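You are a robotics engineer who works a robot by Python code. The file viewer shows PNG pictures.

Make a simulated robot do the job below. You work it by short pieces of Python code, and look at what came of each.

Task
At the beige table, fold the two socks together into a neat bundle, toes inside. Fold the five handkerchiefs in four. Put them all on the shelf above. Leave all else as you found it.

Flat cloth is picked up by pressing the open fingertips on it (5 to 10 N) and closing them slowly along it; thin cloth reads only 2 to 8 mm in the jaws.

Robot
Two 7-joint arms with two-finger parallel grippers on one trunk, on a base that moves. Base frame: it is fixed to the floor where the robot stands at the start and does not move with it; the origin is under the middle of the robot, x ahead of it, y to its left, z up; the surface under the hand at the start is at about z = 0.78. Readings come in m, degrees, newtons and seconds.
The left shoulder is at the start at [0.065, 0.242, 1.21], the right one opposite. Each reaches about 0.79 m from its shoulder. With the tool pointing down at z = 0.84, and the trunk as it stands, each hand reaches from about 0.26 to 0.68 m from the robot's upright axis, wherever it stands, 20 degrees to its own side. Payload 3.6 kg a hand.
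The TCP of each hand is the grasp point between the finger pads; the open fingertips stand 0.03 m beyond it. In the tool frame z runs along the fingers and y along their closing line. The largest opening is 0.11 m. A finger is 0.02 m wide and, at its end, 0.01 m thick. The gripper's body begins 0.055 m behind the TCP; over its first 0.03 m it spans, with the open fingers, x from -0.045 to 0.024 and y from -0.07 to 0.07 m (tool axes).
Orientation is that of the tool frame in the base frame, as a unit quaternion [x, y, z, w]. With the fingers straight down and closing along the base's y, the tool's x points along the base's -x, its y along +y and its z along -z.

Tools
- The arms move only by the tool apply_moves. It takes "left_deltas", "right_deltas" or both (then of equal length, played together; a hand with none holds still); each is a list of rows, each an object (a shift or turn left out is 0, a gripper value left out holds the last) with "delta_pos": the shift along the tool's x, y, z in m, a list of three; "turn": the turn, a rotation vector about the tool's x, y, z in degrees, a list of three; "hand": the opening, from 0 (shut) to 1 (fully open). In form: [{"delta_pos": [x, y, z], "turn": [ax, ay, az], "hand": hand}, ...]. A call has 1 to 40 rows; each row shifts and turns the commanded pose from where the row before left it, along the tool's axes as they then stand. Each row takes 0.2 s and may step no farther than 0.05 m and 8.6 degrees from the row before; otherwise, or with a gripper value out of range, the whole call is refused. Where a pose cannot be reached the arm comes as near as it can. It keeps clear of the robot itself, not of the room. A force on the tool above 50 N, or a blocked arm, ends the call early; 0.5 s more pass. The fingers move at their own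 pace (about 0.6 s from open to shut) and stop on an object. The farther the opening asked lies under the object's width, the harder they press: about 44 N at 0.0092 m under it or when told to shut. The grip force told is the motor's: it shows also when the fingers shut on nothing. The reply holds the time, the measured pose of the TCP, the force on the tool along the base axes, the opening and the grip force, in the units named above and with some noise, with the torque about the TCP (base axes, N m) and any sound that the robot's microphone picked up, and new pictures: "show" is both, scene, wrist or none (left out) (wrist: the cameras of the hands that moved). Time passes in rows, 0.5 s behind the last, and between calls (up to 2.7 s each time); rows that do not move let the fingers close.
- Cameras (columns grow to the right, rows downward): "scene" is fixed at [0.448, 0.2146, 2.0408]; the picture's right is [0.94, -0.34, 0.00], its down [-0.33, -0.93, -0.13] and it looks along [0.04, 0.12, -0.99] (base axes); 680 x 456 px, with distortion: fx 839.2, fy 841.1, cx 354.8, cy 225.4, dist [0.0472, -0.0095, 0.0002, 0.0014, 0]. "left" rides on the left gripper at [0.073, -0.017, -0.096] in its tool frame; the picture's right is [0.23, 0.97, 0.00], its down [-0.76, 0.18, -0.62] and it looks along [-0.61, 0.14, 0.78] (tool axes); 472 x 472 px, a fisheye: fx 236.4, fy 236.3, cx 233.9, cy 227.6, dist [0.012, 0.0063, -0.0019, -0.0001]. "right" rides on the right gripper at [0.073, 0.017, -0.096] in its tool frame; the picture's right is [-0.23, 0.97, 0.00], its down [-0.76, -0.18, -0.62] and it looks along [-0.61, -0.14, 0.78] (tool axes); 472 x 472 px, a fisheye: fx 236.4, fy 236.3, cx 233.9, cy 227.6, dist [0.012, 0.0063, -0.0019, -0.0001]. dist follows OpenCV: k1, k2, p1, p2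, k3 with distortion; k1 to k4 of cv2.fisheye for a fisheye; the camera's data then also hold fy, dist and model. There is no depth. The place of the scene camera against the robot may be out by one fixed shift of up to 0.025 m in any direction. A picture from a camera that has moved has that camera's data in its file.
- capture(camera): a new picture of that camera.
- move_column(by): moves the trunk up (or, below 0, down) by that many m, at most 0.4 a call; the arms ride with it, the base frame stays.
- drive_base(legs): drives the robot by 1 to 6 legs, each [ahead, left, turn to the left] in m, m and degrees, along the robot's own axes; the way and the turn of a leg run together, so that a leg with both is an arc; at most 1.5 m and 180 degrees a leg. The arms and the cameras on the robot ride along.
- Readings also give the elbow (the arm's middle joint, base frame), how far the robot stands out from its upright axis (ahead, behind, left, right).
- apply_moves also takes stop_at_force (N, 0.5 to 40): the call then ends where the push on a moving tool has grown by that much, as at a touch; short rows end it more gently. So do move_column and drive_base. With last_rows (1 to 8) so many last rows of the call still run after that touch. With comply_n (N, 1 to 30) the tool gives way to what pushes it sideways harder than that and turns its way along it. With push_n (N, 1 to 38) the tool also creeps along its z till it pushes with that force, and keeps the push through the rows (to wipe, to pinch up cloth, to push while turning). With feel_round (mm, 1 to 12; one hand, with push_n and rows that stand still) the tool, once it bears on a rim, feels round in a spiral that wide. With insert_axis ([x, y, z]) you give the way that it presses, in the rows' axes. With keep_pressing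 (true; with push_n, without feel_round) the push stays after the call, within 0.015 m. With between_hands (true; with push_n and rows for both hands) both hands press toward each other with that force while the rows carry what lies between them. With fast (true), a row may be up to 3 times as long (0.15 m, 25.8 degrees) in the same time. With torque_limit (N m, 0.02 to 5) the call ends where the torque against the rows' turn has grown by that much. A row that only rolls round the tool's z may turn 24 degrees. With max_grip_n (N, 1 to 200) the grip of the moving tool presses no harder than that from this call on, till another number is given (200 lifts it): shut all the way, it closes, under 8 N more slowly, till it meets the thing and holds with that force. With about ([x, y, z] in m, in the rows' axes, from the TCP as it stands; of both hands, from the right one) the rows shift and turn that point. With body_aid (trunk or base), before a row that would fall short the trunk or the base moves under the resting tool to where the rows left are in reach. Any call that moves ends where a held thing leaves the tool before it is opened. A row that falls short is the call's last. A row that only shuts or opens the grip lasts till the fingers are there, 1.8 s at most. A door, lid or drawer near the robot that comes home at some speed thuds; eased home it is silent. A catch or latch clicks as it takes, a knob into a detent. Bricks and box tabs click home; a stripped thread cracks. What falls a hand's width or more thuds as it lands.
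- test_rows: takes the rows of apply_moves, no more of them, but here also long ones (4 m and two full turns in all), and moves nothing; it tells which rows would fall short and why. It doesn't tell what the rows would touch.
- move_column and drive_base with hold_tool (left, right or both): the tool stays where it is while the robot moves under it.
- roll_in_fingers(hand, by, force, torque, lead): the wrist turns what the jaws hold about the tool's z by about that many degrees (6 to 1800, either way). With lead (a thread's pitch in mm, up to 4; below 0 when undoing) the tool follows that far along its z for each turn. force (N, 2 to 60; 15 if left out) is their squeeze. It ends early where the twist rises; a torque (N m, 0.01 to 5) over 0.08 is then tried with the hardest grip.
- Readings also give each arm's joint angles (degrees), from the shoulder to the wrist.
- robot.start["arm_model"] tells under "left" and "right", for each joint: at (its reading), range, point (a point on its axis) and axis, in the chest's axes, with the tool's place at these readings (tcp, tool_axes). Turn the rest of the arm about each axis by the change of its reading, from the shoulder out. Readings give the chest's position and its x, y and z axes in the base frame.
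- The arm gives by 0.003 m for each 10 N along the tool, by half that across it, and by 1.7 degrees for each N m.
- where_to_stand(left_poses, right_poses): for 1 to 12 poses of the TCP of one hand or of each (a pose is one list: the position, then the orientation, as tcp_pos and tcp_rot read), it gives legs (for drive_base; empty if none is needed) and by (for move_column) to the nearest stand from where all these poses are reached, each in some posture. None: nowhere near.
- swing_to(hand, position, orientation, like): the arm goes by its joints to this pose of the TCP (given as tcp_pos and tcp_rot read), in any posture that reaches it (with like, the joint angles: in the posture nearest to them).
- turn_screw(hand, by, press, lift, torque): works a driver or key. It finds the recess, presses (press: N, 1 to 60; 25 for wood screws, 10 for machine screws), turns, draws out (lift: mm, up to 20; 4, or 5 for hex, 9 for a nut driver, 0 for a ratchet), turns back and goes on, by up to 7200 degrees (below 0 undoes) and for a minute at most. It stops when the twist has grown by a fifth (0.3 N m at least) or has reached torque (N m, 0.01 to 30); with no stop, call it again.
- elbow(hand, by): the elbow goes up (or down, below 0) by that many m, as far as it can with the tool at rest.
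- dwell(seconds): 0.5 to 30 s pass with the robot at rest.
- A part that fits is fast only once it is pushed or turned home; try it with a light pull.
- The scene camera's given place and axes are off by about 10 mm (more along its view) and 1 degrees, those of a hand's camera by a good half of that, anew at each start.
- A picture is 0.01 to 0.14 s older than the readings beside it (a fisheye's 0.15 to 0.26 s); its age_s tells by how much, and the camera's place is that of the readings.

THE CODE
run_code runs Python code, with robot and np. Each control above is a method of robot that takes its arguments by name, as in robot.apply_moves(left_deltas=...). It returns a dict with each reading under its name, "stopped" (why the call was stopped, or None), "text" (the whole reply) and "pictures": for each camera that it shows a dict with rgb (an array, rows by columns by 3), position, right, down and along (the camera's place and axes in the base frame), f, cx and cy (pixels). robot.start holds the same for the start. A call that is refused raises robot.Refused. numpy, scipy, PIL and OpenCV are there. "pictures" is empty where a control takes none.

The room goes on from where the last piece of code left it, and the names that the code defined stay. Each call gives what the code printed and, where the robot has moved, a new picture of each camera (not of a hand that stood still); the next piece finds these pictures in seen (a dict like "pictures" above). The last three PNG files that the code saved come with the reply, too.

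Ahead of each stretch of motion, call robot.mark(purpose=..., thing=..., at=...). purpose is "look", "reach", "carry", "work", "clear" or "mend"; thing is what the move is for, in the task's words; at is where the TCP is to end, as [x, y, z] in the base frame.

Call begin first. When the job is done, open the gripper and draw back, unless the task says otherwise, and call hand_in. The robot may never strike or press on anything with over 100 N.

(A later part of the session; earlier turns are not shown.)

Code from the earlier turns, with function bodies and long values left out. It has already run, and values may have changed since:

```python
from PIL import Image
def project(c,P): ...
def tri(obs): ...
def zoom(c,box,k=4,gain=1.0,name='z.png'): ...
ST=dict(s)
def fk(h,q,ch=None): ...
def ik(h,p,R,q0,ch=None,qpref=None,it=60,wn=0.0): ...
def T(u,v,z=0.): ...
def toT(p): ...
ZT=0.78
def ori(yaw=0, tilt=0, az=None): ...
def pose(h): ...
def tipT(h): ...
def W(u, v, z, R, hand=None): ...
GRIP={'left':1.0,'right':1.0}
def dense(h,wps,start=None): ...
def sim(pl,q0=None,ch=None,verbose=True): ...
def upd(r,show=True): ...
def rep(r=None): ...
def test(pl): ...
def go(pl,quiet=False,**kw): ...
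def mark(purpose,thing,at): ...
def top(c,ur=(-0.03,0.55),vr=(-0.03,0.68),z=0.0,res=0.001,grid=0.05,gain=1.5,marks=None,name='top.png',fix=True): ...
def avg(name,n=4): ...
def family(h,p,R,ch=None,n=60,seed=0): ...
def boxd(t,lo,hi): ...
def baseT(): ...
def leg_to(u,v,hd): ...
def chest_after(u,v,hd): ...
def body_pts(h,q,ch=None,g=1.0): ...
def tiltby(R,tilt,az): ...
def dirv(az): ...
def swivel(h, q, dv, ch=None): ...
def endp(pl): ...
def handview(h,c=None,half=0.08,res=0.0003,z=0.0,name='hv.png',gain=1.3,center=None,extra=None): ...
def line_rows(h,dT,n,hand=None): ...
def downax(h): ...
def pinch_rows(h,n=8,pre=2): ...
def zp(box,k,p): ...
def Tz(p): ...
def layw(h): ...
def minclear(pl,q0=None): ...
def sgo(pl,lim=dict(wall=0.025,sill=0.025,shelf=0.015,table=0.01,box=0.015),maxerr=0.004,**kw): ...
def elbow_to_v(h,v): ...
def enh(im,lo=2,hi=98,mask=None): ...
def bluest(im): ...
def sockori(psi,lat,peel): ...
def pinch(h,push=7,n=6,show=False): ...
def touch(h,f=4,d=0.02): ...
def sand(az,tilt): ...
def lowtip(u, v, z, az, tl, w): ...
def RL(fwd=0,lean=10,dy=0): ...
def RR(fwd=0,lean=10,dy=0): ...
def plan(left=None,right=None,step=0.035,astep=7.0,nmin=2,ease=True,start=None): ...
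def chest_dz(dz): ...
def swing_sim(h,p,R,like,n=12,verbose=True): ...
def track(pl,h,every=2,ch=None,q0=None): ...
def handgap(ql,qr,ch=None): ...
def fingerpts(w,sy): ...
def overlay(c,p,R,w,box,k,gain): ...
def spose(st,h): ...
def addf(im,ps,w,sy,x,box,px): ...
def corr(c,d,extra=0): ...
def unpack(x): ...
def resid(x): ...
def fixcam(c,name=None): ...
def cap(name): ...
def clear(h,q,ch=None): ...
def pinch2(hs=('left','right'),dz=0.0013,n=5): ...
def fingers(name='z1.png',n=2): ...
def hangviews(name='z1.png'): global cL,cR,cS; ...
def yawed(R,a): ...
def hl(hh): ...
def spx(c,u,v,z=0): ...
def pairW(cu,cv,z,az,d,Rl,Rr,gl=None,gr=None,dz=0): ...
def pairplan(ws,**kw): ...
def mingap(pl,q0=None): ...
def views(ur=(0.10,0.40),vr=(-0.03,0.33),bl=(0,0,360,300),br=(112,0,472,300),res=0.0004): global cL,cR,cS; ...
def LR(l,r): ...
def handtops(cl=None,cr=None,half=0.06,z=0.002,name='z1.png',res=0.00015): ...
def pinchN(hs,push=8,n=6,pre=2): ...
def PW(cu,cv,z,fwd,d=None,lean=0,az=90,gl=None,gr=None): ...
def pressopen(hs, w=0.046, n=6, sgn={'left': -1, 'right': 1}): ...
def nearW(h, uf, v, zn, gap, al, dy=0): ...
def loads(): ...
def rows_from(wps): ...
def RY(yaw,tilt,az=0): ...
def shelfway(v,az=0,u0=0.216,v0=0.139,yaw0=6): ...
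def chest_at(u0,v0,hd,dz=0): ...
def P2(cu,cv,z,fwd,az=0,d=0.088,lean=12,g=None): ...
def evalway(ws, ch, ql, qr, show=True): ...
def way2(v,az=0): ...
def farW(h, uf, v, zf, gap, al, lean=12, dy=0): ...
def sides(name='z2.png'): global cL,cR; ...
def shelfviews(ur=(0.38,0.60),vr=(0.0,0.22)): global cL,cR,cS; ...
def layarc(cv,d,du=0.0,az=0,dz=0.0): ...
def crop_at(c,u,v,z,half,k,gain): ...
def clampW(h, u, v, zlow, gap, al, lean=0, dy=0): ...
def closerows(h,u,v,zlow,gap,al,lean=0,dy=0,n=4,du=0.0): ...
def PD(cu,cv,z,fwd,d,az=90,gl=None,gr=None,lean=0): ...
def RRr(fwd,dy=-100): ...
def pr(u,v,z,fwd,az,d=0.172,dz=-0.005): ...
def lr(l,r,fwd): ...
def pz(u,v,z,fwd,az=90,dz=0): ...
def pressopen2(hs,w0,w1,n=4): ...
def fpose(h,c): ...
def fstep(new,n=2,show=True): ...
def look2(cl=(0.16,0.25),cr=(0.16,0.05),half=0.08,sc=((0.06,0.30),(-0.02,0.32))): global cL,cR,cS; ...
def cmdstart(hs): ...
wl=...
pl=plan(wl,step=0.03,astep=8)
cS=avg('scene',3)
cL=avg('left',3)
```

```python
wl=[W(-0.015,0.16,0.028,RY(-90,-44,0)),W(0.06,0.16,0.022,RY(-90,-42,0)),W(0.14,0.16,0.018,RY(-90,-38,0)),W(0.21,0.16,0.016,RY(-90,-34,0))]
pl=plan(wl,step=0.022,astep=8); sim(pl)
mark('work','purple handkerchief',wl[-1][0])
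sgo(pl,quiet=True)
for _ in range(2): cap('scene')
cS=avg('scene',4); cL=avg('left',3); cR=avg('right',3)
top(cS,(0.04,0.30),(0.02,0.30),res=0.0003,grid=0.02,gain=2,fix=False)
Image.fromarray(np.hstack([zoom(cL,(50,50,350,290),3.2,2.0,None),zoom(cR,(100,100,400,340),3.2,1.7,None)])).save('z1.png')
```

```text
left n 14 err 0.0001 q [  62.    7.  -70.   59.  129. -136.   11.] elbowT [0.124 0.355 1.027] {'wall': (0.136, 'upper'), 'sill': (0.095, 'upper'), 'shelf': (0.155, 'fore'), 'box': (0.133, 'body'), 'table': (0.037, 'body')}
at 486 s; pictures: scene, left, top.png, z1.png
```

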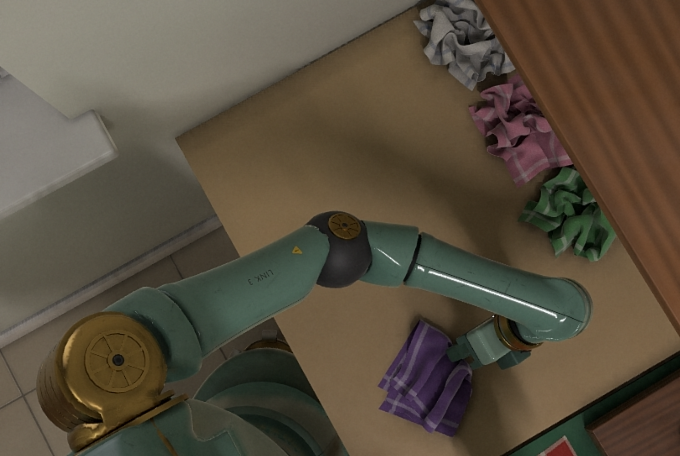

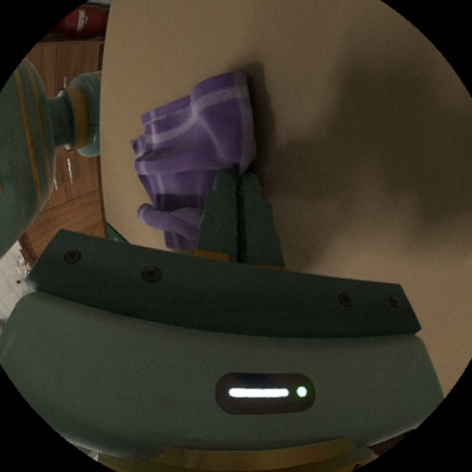

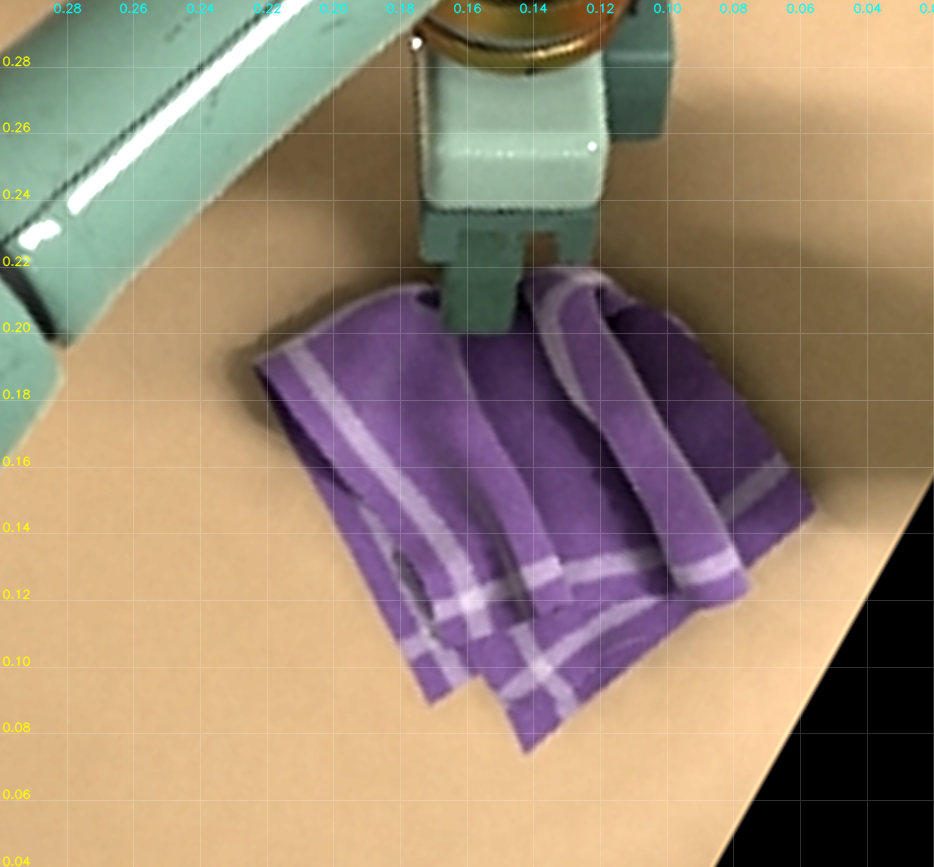

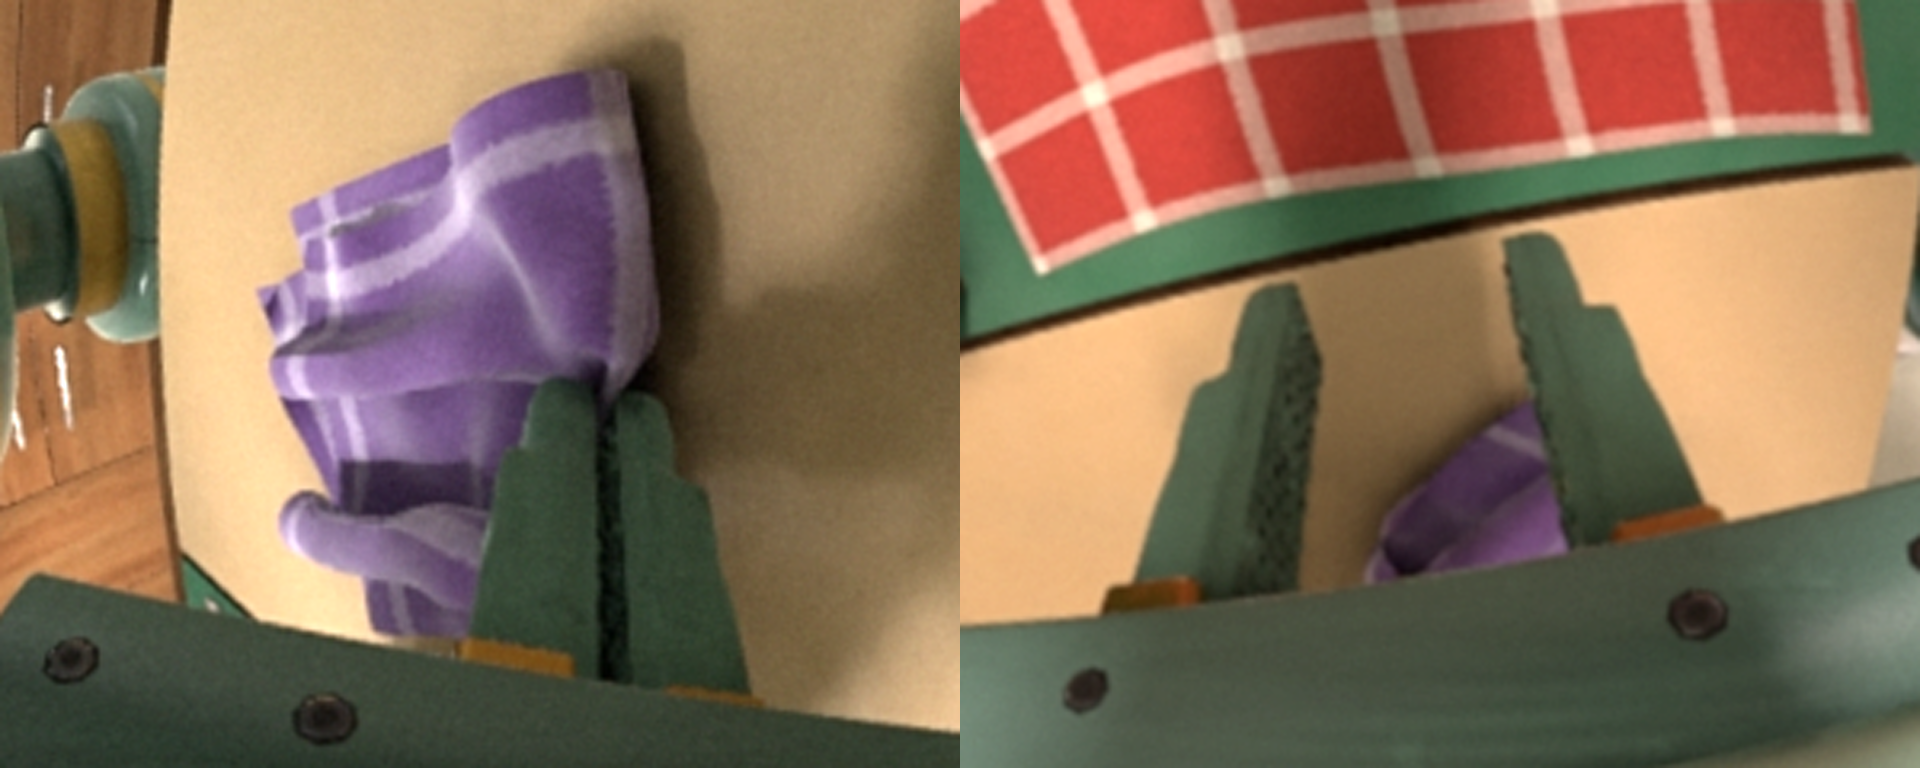

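```python
cS=avg('scene',8); cL=avg('left',8); cR=avg('right',8)
bs=(370,305,490,445); bl=(120,55,280,255); br=(200,200,320,300)
a=zoom(cS,bs,7,2.2,None); b=zoom(cL,bl,4.9,2.4,None)
Image.fromarray(np.hstack([a,b])).save('z1.png'); zoom(cR,br,8,2.2,'z2.png'); print(a.shape,b.shape)
```

```text
(980, 840, 3) (980, 784, 3)
at 486 s; pictures: z1.png, z2.png
```

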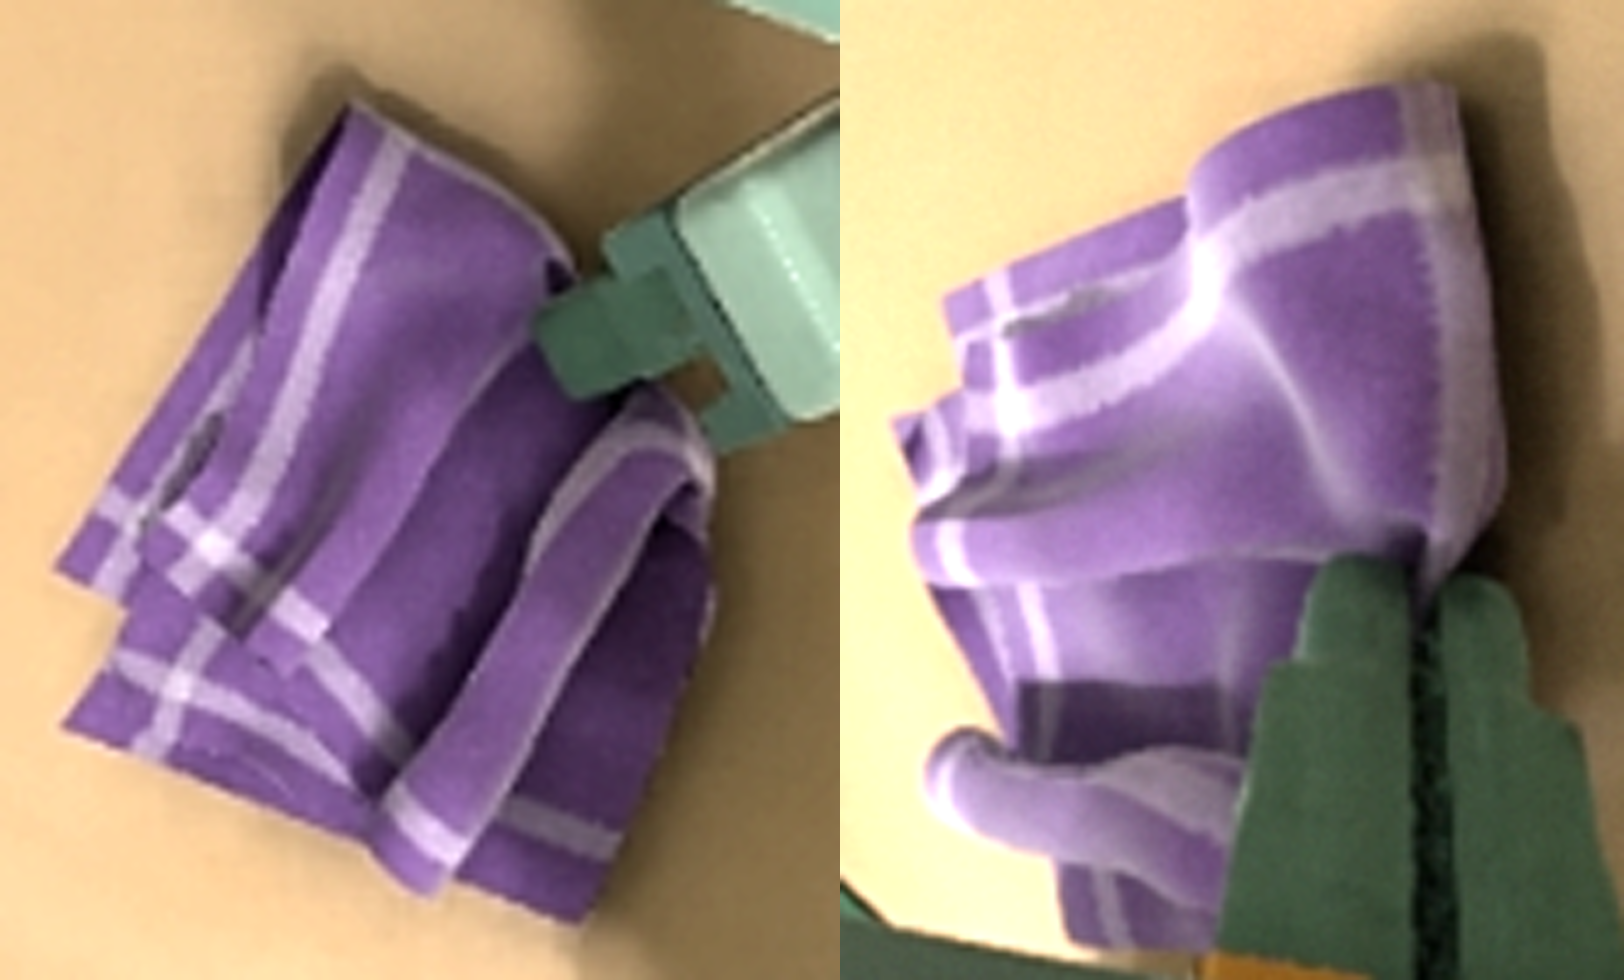

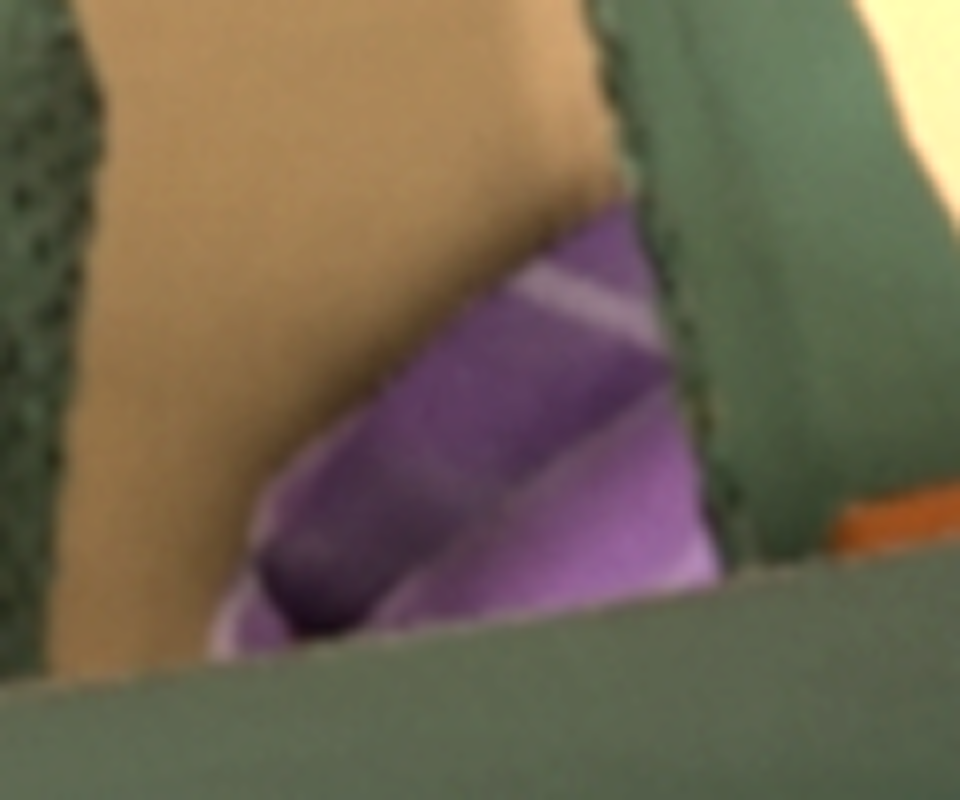

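```python
def tr2(nm,ps,pl_):
    p,e=tri([(cS,zp(bs,7,ps)),(cL,zp(bl,4.9,(pl_[0]-840,pl_[1])))]); print(nm,Tz(p).round(3),np.round(e,4))
tr2('open end apex',(352,100),(1440,82))
tr2('stripe cross',(405,140),(1450,175))
tr2('tube end top',(437,895),(925,785))
tr2('top outer corner cross',(205,548),(1012,415))
tr2('top inner corner',(55,572),(942,297))
tr2('bottom corner',(62,724),(892,418))
tr2('arch end',(325,635),(955,585))
```

```text
open end apex [0.191 0.225 0.008] [0.0005 0.0005]
stripe cross [0.196 0.213 0.009] [0.0014 0.0014]
tube end top [0.122 0.082 0.023] [0.0046 0.0046]
top outer corner cross [0.119 0.159 0.005] [0.0012 0.0012]
top inner corner [ 0.089  0.171 -0.001] [0.0005 0.0005]
bottom corner [ 0.075  0.143 -0.   ] [0. 0.]
arch end [0.13  0.134 0.024] [0.0003 0.0003]
at 486 s; pictures: none, as the robot has not moved
```

```python
wr=[W(0.16,0.02,0.075,ori(65)),W(0.145,0.075,0.065,ori(33)),W(0.141,0.091,0.05,ori(25))]
pl=plan(None,wr,step=0.03,astep=8.2); sim(pl); print(mingap(pl) if 'left' in pl else '')
print(handgap(ST['left_joint angles'],sim(pl,verbose=False)['right']))
mark('mend','purple handkerchief',W(0.141,0.093,0.01,ori(25))[0])
sgo(pl,quiet=True)
cR=avg('right',6); cL=avg('left',4)
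zoom(cR,(120,90,420,290),5,2.0,'z1.png');
```

```text
right n 10 err 0.0001 q [  62.   16.  -82.  110.   99. -122.  107.] elbowT [ 0.116 -0.196  1.022] {'wall': (0.474, 'body'), 'sill': (0.44, 'body'), 'shelf': (0.174, 'fore'), 'box': (0.112, 'finger'), 'table': (0.132, 'body')}

(0.019, 'body', 'body')
at 488 s; pictures: scene, right, z1.png
```

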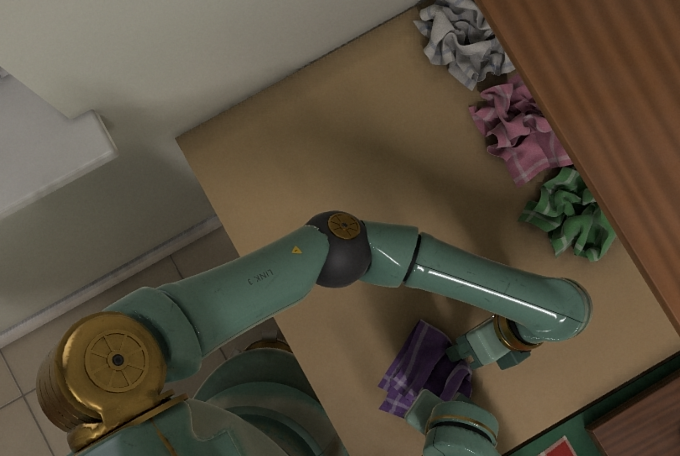

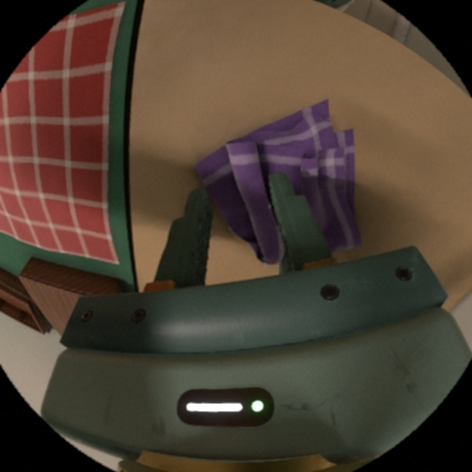

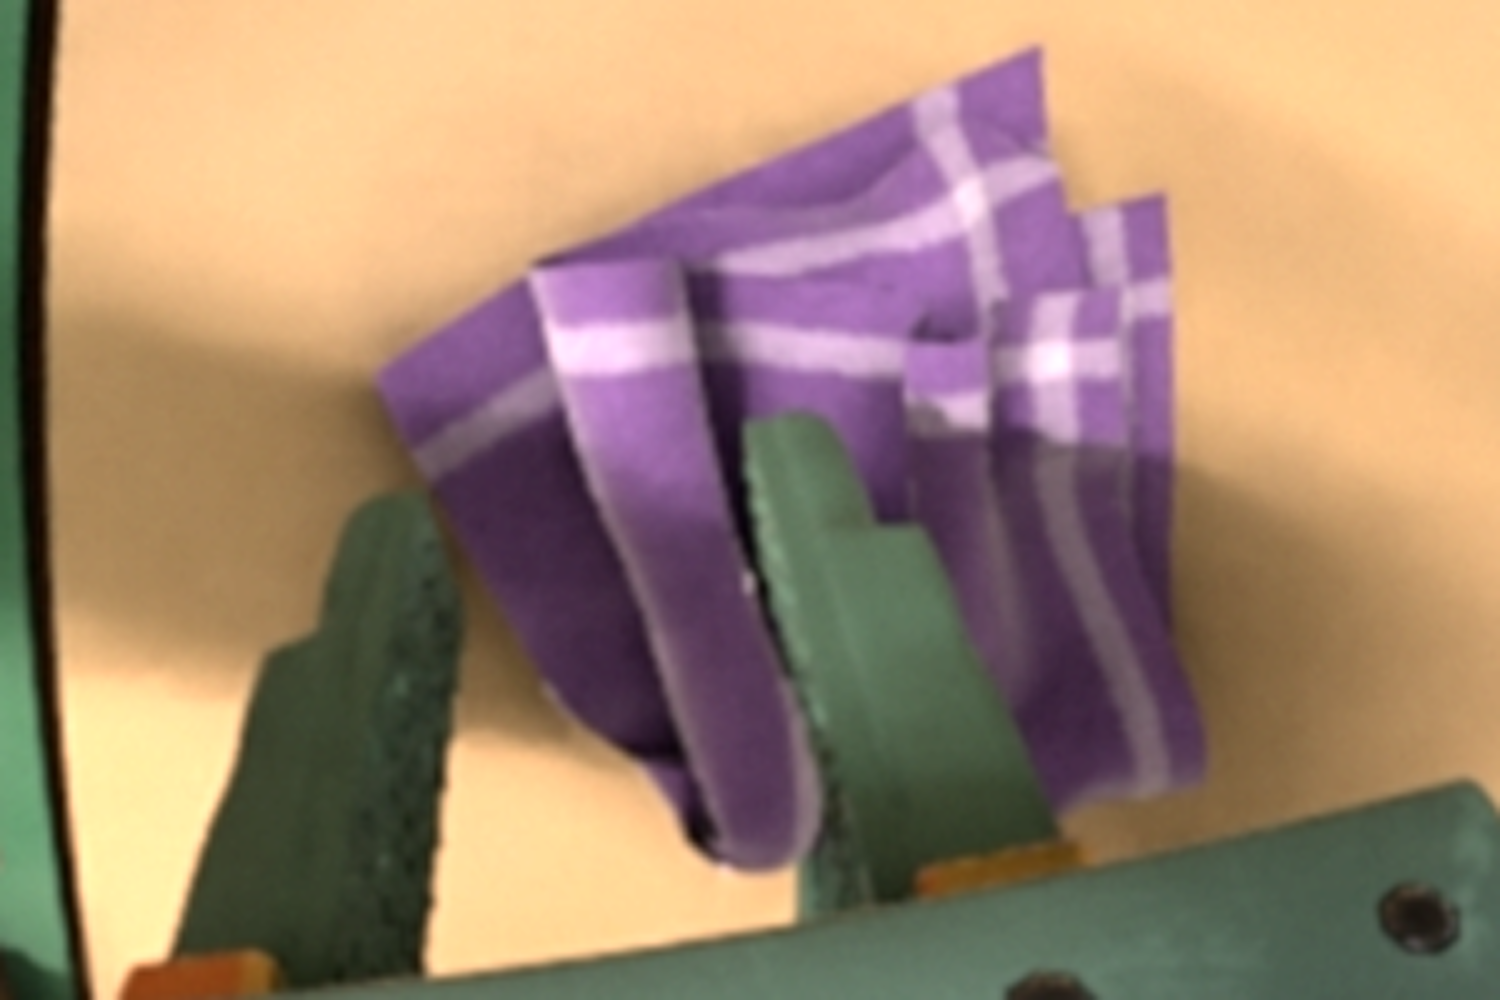

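```python
top(cR,(0.05,0.25),(0.02,0.25),z=0.003,res=0.0002,grid=0.01,gain=1.9,name='z1.png',fix=False);
```

```text
at 488 s; pictures: z1.png
```

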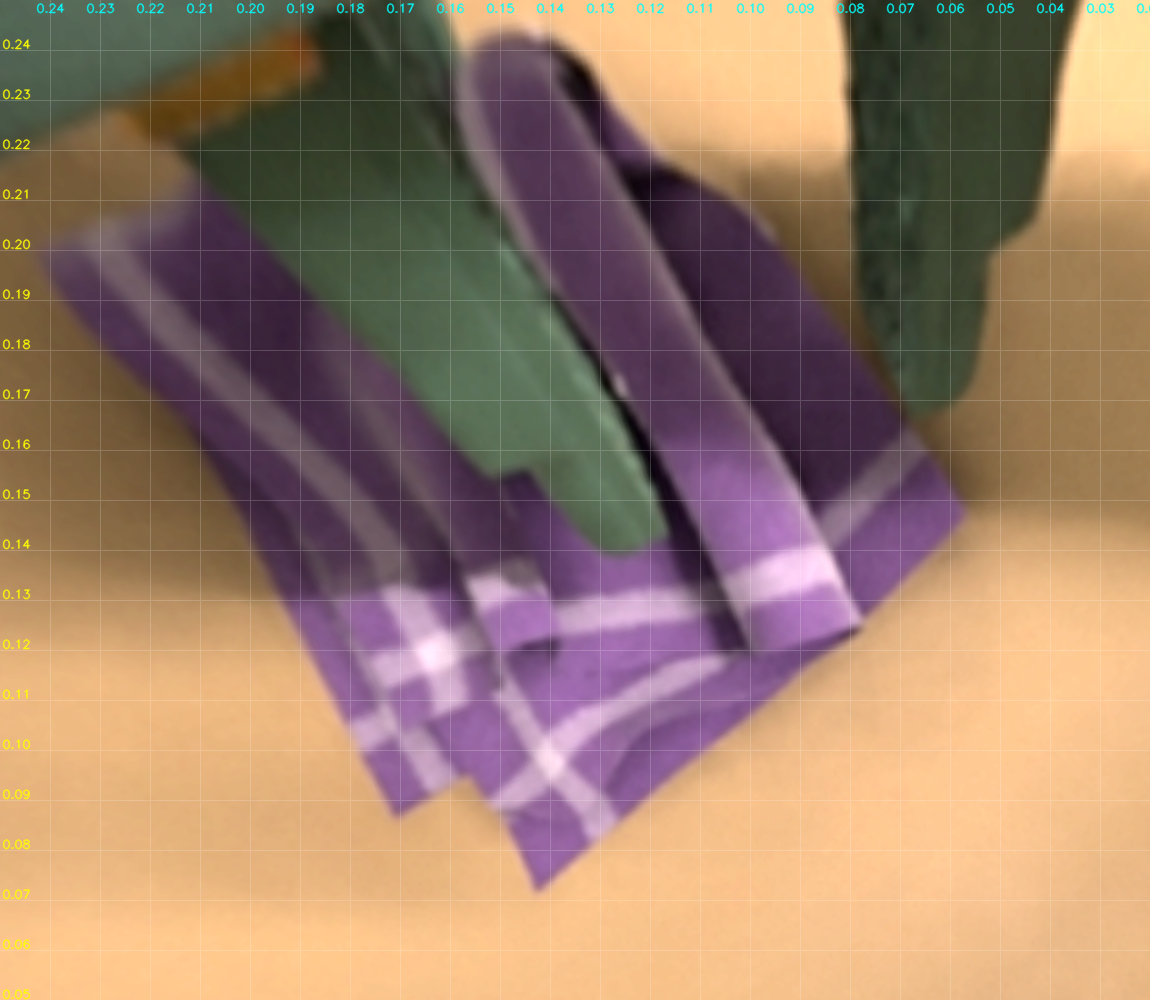

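```python
wl=[W(0.205,0.165,0.05,RL(-24,2,0)),W(0.19,0.18,0.11,RL(-10,6,0)),W(0.18,0.19,0.17,RL(0,10,0))]
wr=[W(0.145,0.06,0.075,ori(42,8)),W(0.165,0.05,0.115,ori(70,22)),W(0.18,0.075,0.165,RR(0,35,0))]
pl=plan(wl,wr,step=0.025,astep=8); sim(pl); print(mingap(pl)); test(pl)
mark('mend','purple handkerchief',wl[-1][0])
sgo(pl,quiet=True)
for _ in range(2): cap('scene')
cS=avg('scene',4); cL=avg('left',4); cR=avg('right',4)
Image.fromarray(np.hstack([zoom(cL,(90,30,390,290),3.2,2.0,None),zoom(cR,(90,30,390,290),3.2,1.8,None)])).save('z1.png')
zoom(cS,(380,280,540,440),5,1.6,'z2.png');
```

```text
left n 11 err 0.0002 q [  67.   33.  -63.  123.  119. -126.   35.] elbowT [0.107 0.492 1.073] {'wall': (0.088, 'upper'), 'sill': (0.099, 'upper'), 'shelf': (0.102, 'fore'), 'box': (0.132, 'body'), 'table': (0.047, 'body')}
right n 11 err 0.0000 q [ 53.  35. -54. 123. 102. -96.  11.] elbowT [ 0.069 -0.299  1.024] {'wall': (0.474, 'body'), 'sill': (0.44, 'body'), 'shelf': (0.152, 'fore'), 'box': (0.146, 'finger'), 'table': (0.132, 'body')}
(0.019, 'body', 'body')
test: every row is in reach
at 491 s; pictures: scene, right, left, z1.png, z2.png
```

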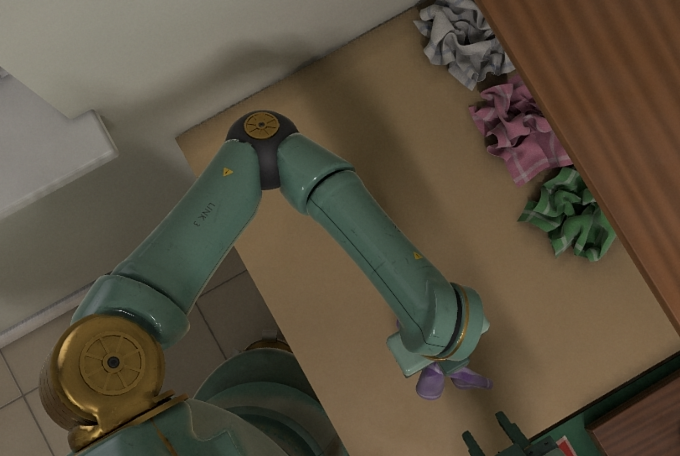

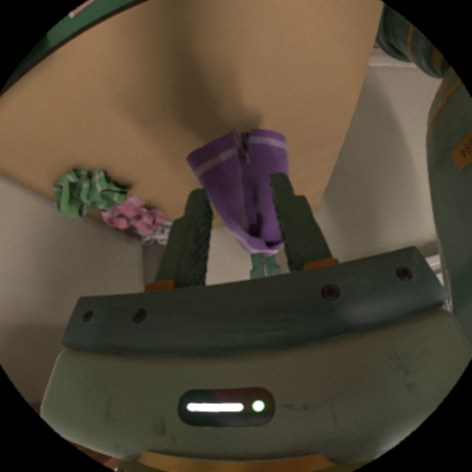

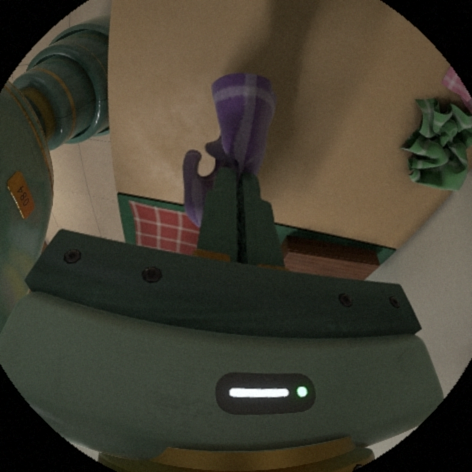

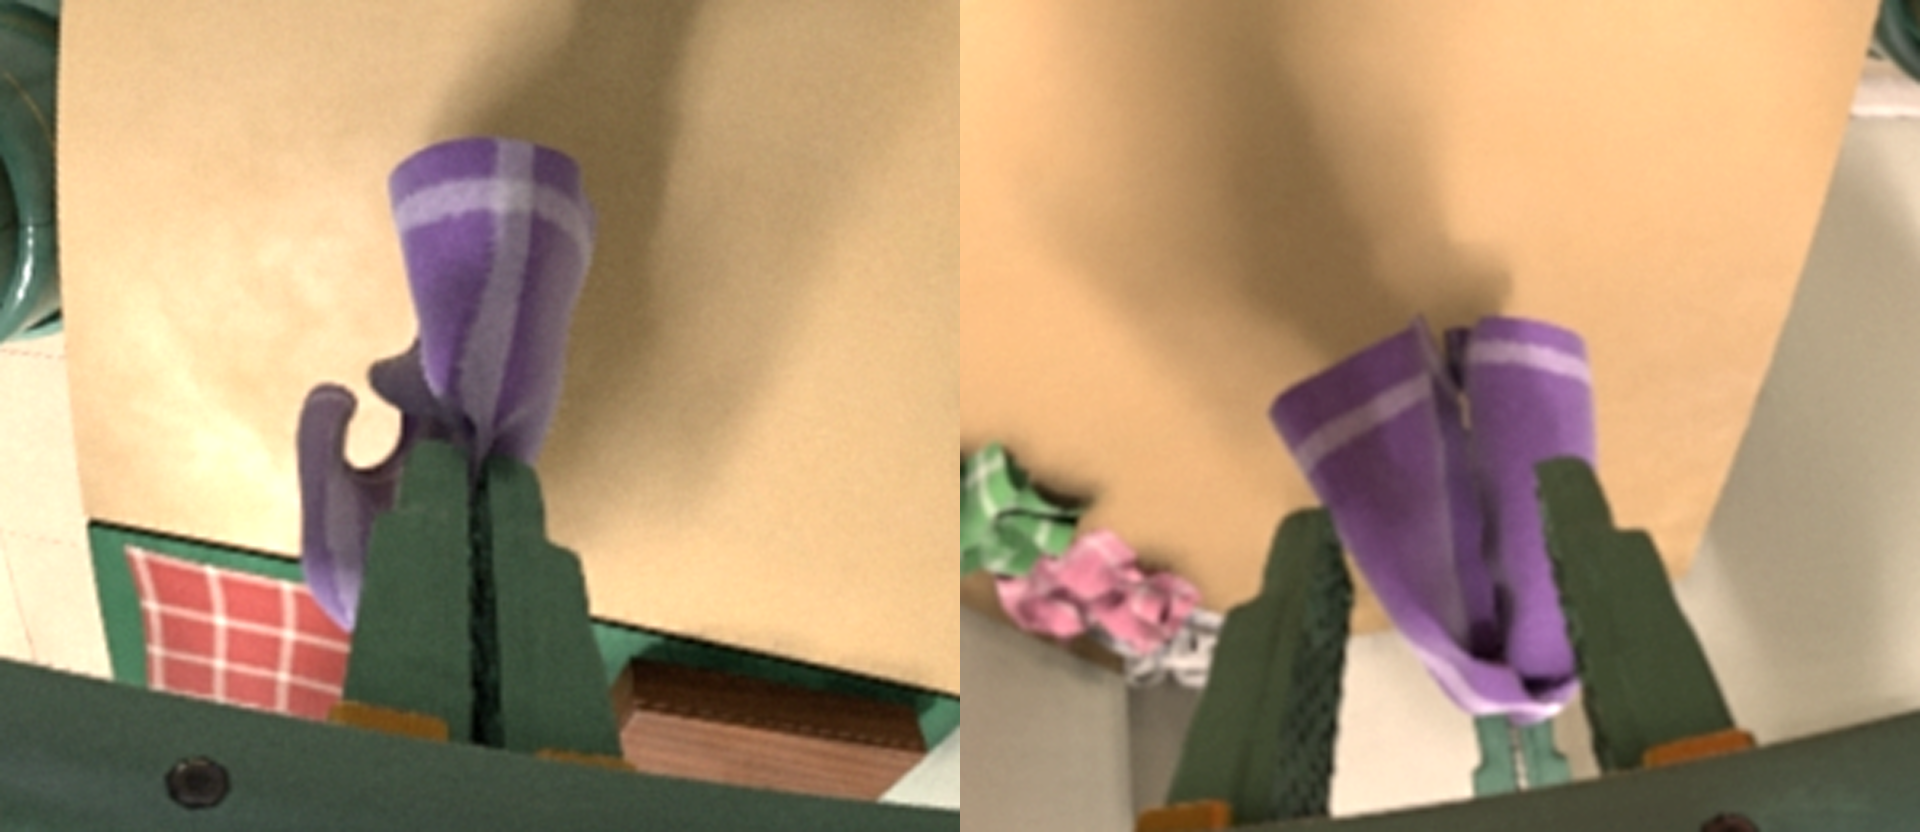

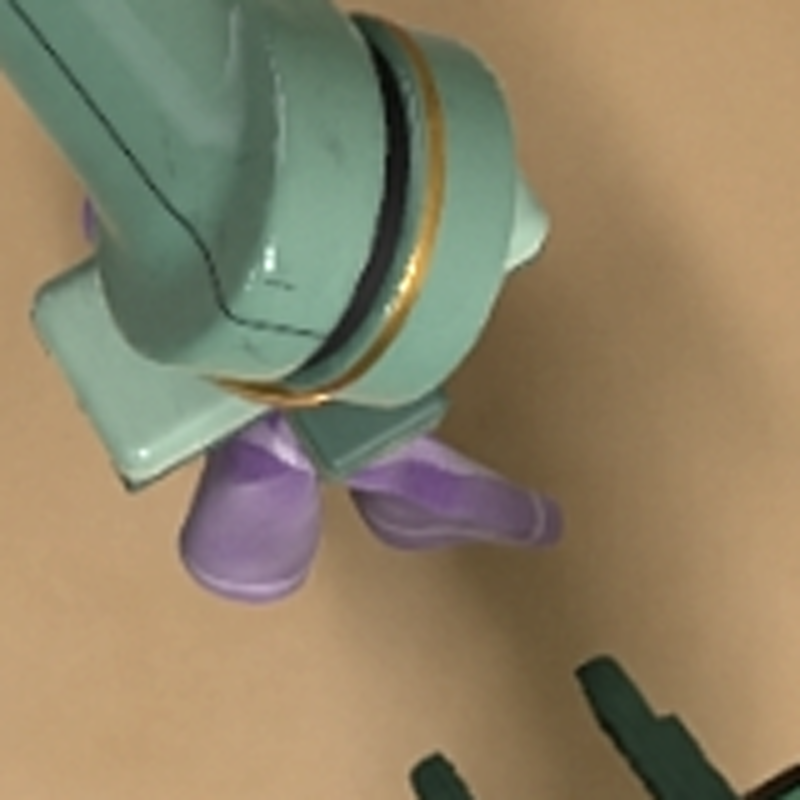

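```python
bs=(380,280,540,440); bh=(90,30,390,290)
def trR(nm,ps,pr_):
    p,e=tri([(cS,zp(bs,5,ps)),(cR,zp(bh,3.2,(pr_[0]-960,pr_[1])))]); print(nm,Tz(p).round(3),np.round(e,4))
trR('far tube corner',(562,528),(1270,405))
trR('far stripe at tube',(543,508),(1305,462))
trR('far bend',(385,545),(1420,318))
trR('near bottom',(255,600),(1520,320))
trR('near outer',(183,545),(1585,345))
p,e=tri([(cL,zp(bh,3.2,(335,388))),(cR,zp(bh,3.2,(1585-960,345)))]); print('near tube end',Tz(p).round(3),e)
print(tipT('left'),Tz(cR['position']))
zoom(cR,(170,110,310,270),6,2.4,'z1.png');
```

```text
far tube corner [0.223 0.104 0.105] [0.0003 0.0003]
far stripe at tube [0.218 0.113 0.12 ] [0.0016 0.0016]
far bend [0.181 0.119 0.074] [0.0012 0.0012]
near bottom [0.147 0.125 0.077] [0.0034 0.0034]
near outer [0.132 0.146 0.076] [0.0022 0.0022]
near tube end [0.136 0.148 0.074] [0.006568635180221367, 0.006568635180221211]
[0.17959837 0.18977618 0.9501338 ] [ 0.16681263 -0.05858941  0.2258894 ]
at 491 s; pictures: z1.png
```

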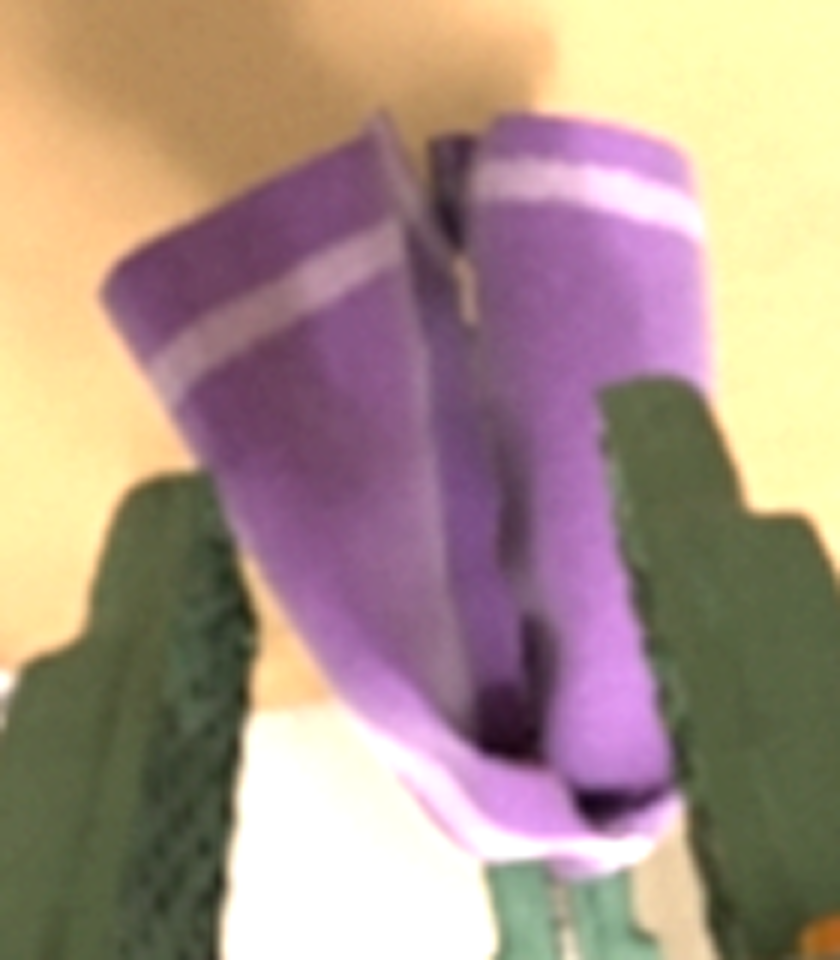

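```python
wl=[W(0.20,0.192,0.17,yawed(RL(0,10,0),-35)),W(0.225,0.195,0.17,yawed(RL(0,10,0),-68))]
g6=(0.05-0.0028)/0.11
wr=[W(0.172,0.068,0.15,RR(0,44,0),g6),W(0.162,0.075,0.135,RR(0,52,0),g6)]
pl=plan(wl,wr,step=0.025,astep=8.2); sim(pl); print(mingap(pl))
mark('mend','purple handkerchief',wr[-1][0])
sgo(pl,quiet=True)
for _ in range(3): cap('scene')
cS=avg('scene',4); cL=avg('left',4); cR=avg('right',4)
Image.fromarray(np.hstack([zoom(cL,(90,30,390,290),3.2,2.0,None),zoom(cR,(90,30,390,290),3.2,1.8,None)])).save('z1.png')
zoom(cS,(380,280,540,440),5,1.6,'z2.png');
```

```text
left n 10 err 0.0001 q [  67.   23.  -57.  103.  137. -149.  -27.] elbowT [0.127 0.445 1.065] {'wall': (0.089, 'upper'), 'sill': (0.1, 'upper'), 'shelf': (0.054, 'fore'), 'box': (0.251, 'finger'), 'table': (0.211, 'upper')}
right n 10 err 0.0001 q [ 33.  39. -44. 123.  98. -76. -14.] elbowT [-0.008 -0.321  0.978] {'wall': (0.571, 'finger'), 'sill': (0.533, 'finger'), 'shelf': (0.152, 'fore'), 'box': (0.149, 'body'), 'table': (0.126, 'upper')}
(0.093, 'body', 'body')
at 494 s; pictures: scene, right, left, z1.png, z2.png
```

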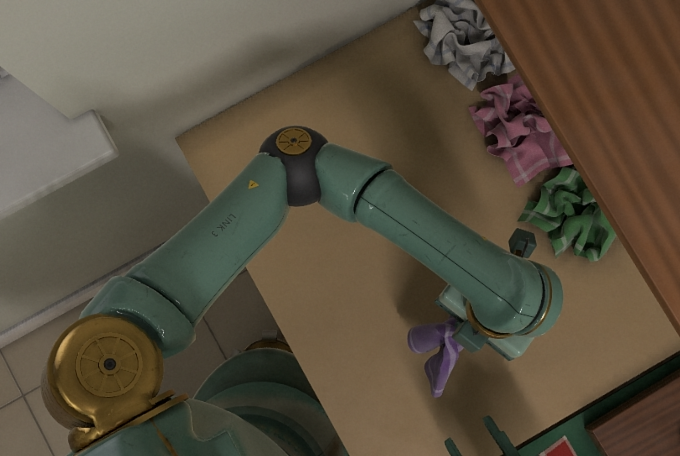

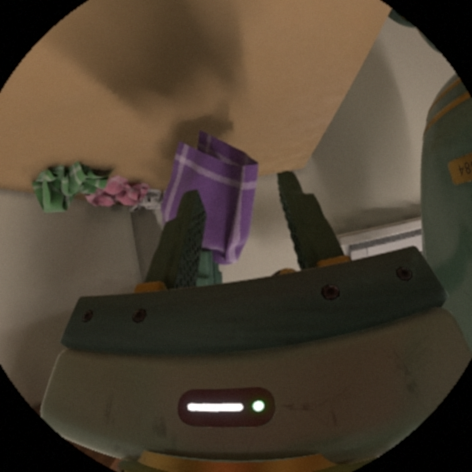

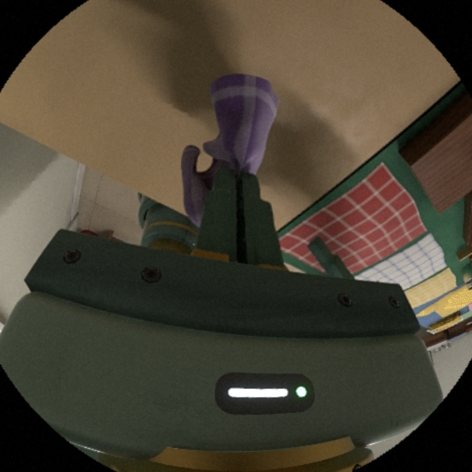

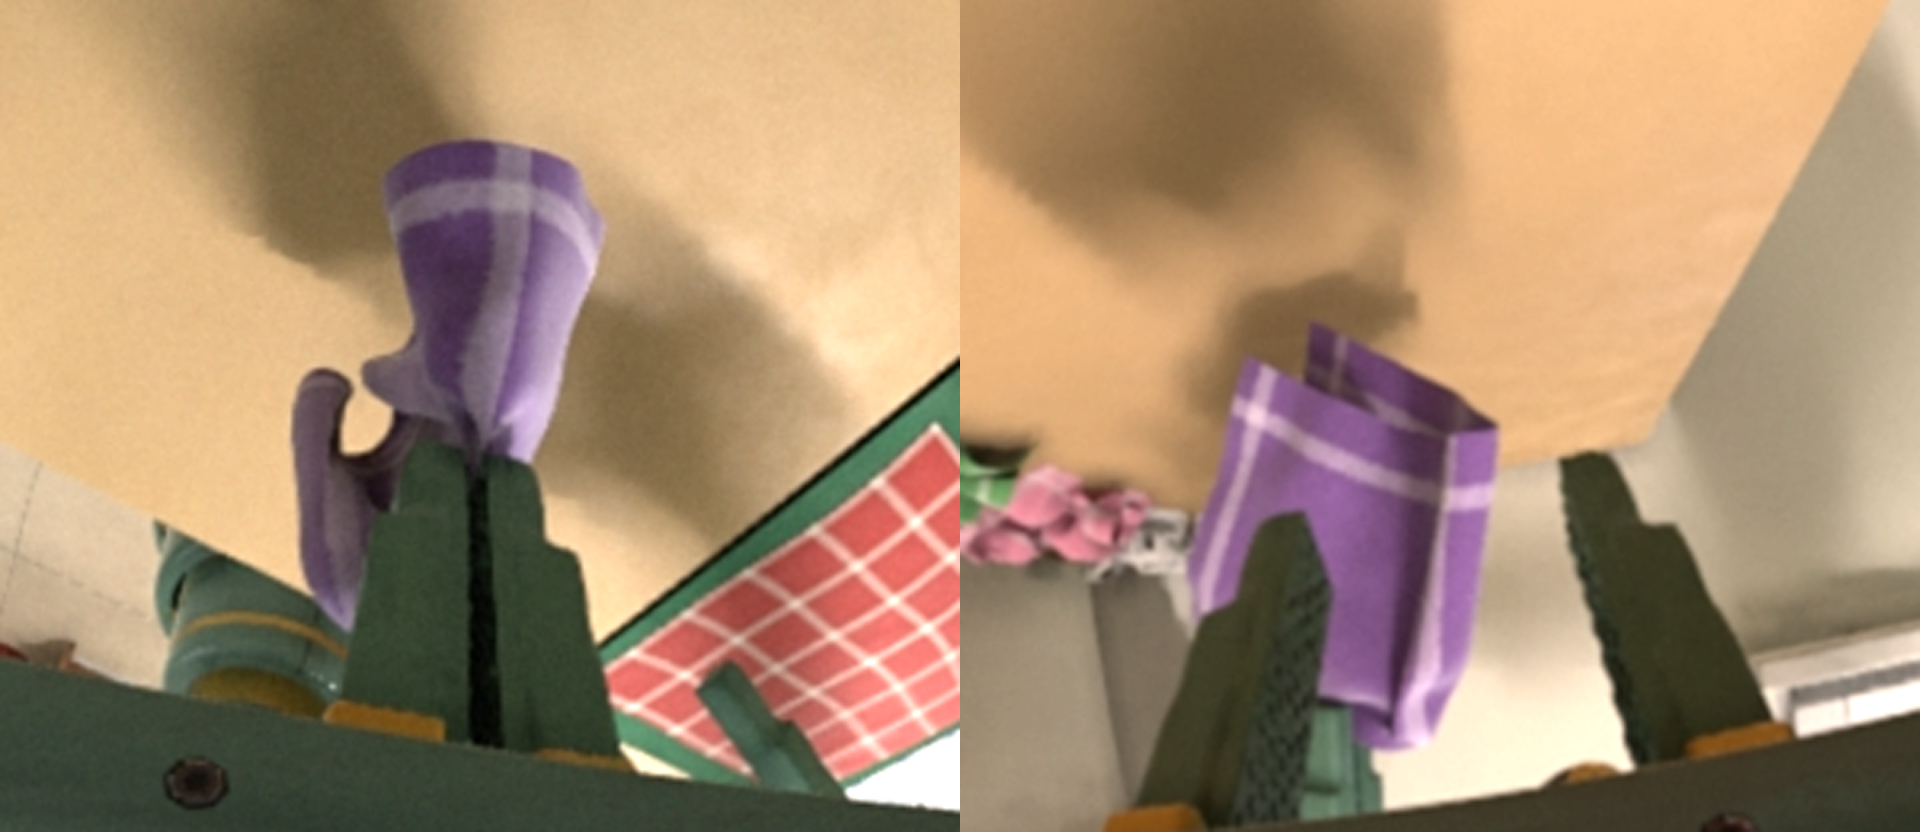

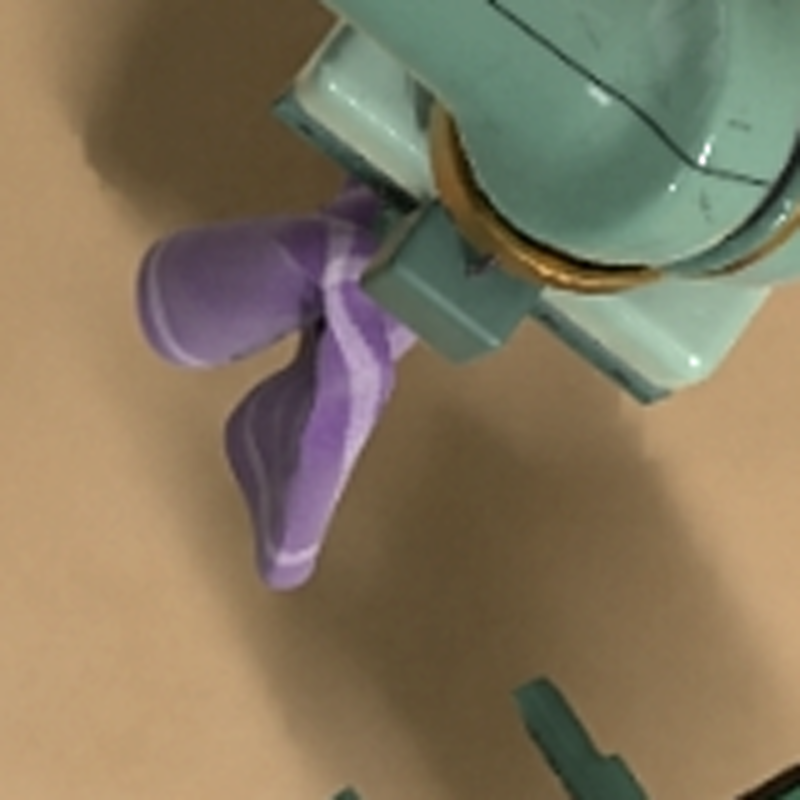

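```python
trR('tube corner',(285,590),(1475,432))
trR('stripe at tube',(287,560),(1472,497))
trR('bend',(225,435),(1497,428))
print(Tz(pose('right')[0]+0.03*pose('right')[1][:,2]))
p=T(0.155,0.12,ZT+0.10); print(project(cS,p[None]),project(cR,p[None]), zp(bs,5,(285,590)),zp(bh,3.2,(1475-960,432)))
```

```text
tube corner [0.151 0.126 0.103] [0.0006 0.0006]
stripe at tube [0.155 0.134 0.119] [0.0011 0.0011]
bend [0.151 0.168 0.092] [0.0062 0.0062]
[0.16226722 0.07468015 0.1346177 ]
[[441.41372392 399.4926727 ]] [[245.55922061 160.06533055]] [436.6 397.6] [250.59375 164.65625]
at 494 s; pictures: none, as the robot has not moved
```

```python
wr=[W(0.157,0.112,0.126,RR(0,53,0),g6),W(0.155,0.145,0.104,RR(0,53,0),0.36),W(0.155,0.156,0.096,RR(0,53,0),0.25)]
pl=plan(None,wr,step=0.022); sim(pl)
pl['right']['rows']+= [{'hand':0.1},{'hand':0.0}]
mark('reach','purple handkerchief',wr[-1][0])
sgo(pl); GRIP['right']=0.0
cS=avg('scene',3); cR=avg('right',3); cL=avg('left',2)
Image.fromarray(np.hstack([zoom(cR,(90,30,390,290),3.2,1.8,None),zoom(cS,(380,280,546,446),5.012,1.6,None)])).save('z1.png')
```

```text
right n 6 err 0.0002 q [ 31.  25. -50. 116.  84. -74. -13.] elbowT [-0.005 -0.251  0.938] {'wall': (0.492, 'finger'), 'sill': (0.458, 'finger'), 'shelf': (0.202, 'body'), 'box': (0.148, 'body'), 'table': (0.086, 'upper')}
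  | right joints allow a turn about the tool's z of: [180.0, -160.0]
  | stops so far: 1
left tip [0.2251 0.1948 0.1708] w 0.0021 F [0.0, -0.3, -0.5] elbowT [0.131 0.455 1.083] q [71, 26, -62, 103, 134, -140, -33]
right tip [0.1548 0.1564 0.0966] w 0.0024 F [0.4, 0.1, 0.8] elbowT [-0.006 -0.251  0.938] q [30, 25, -50, 116, 84, -74, -13]
at 501 s; pictures: scene, right, z1.png
```

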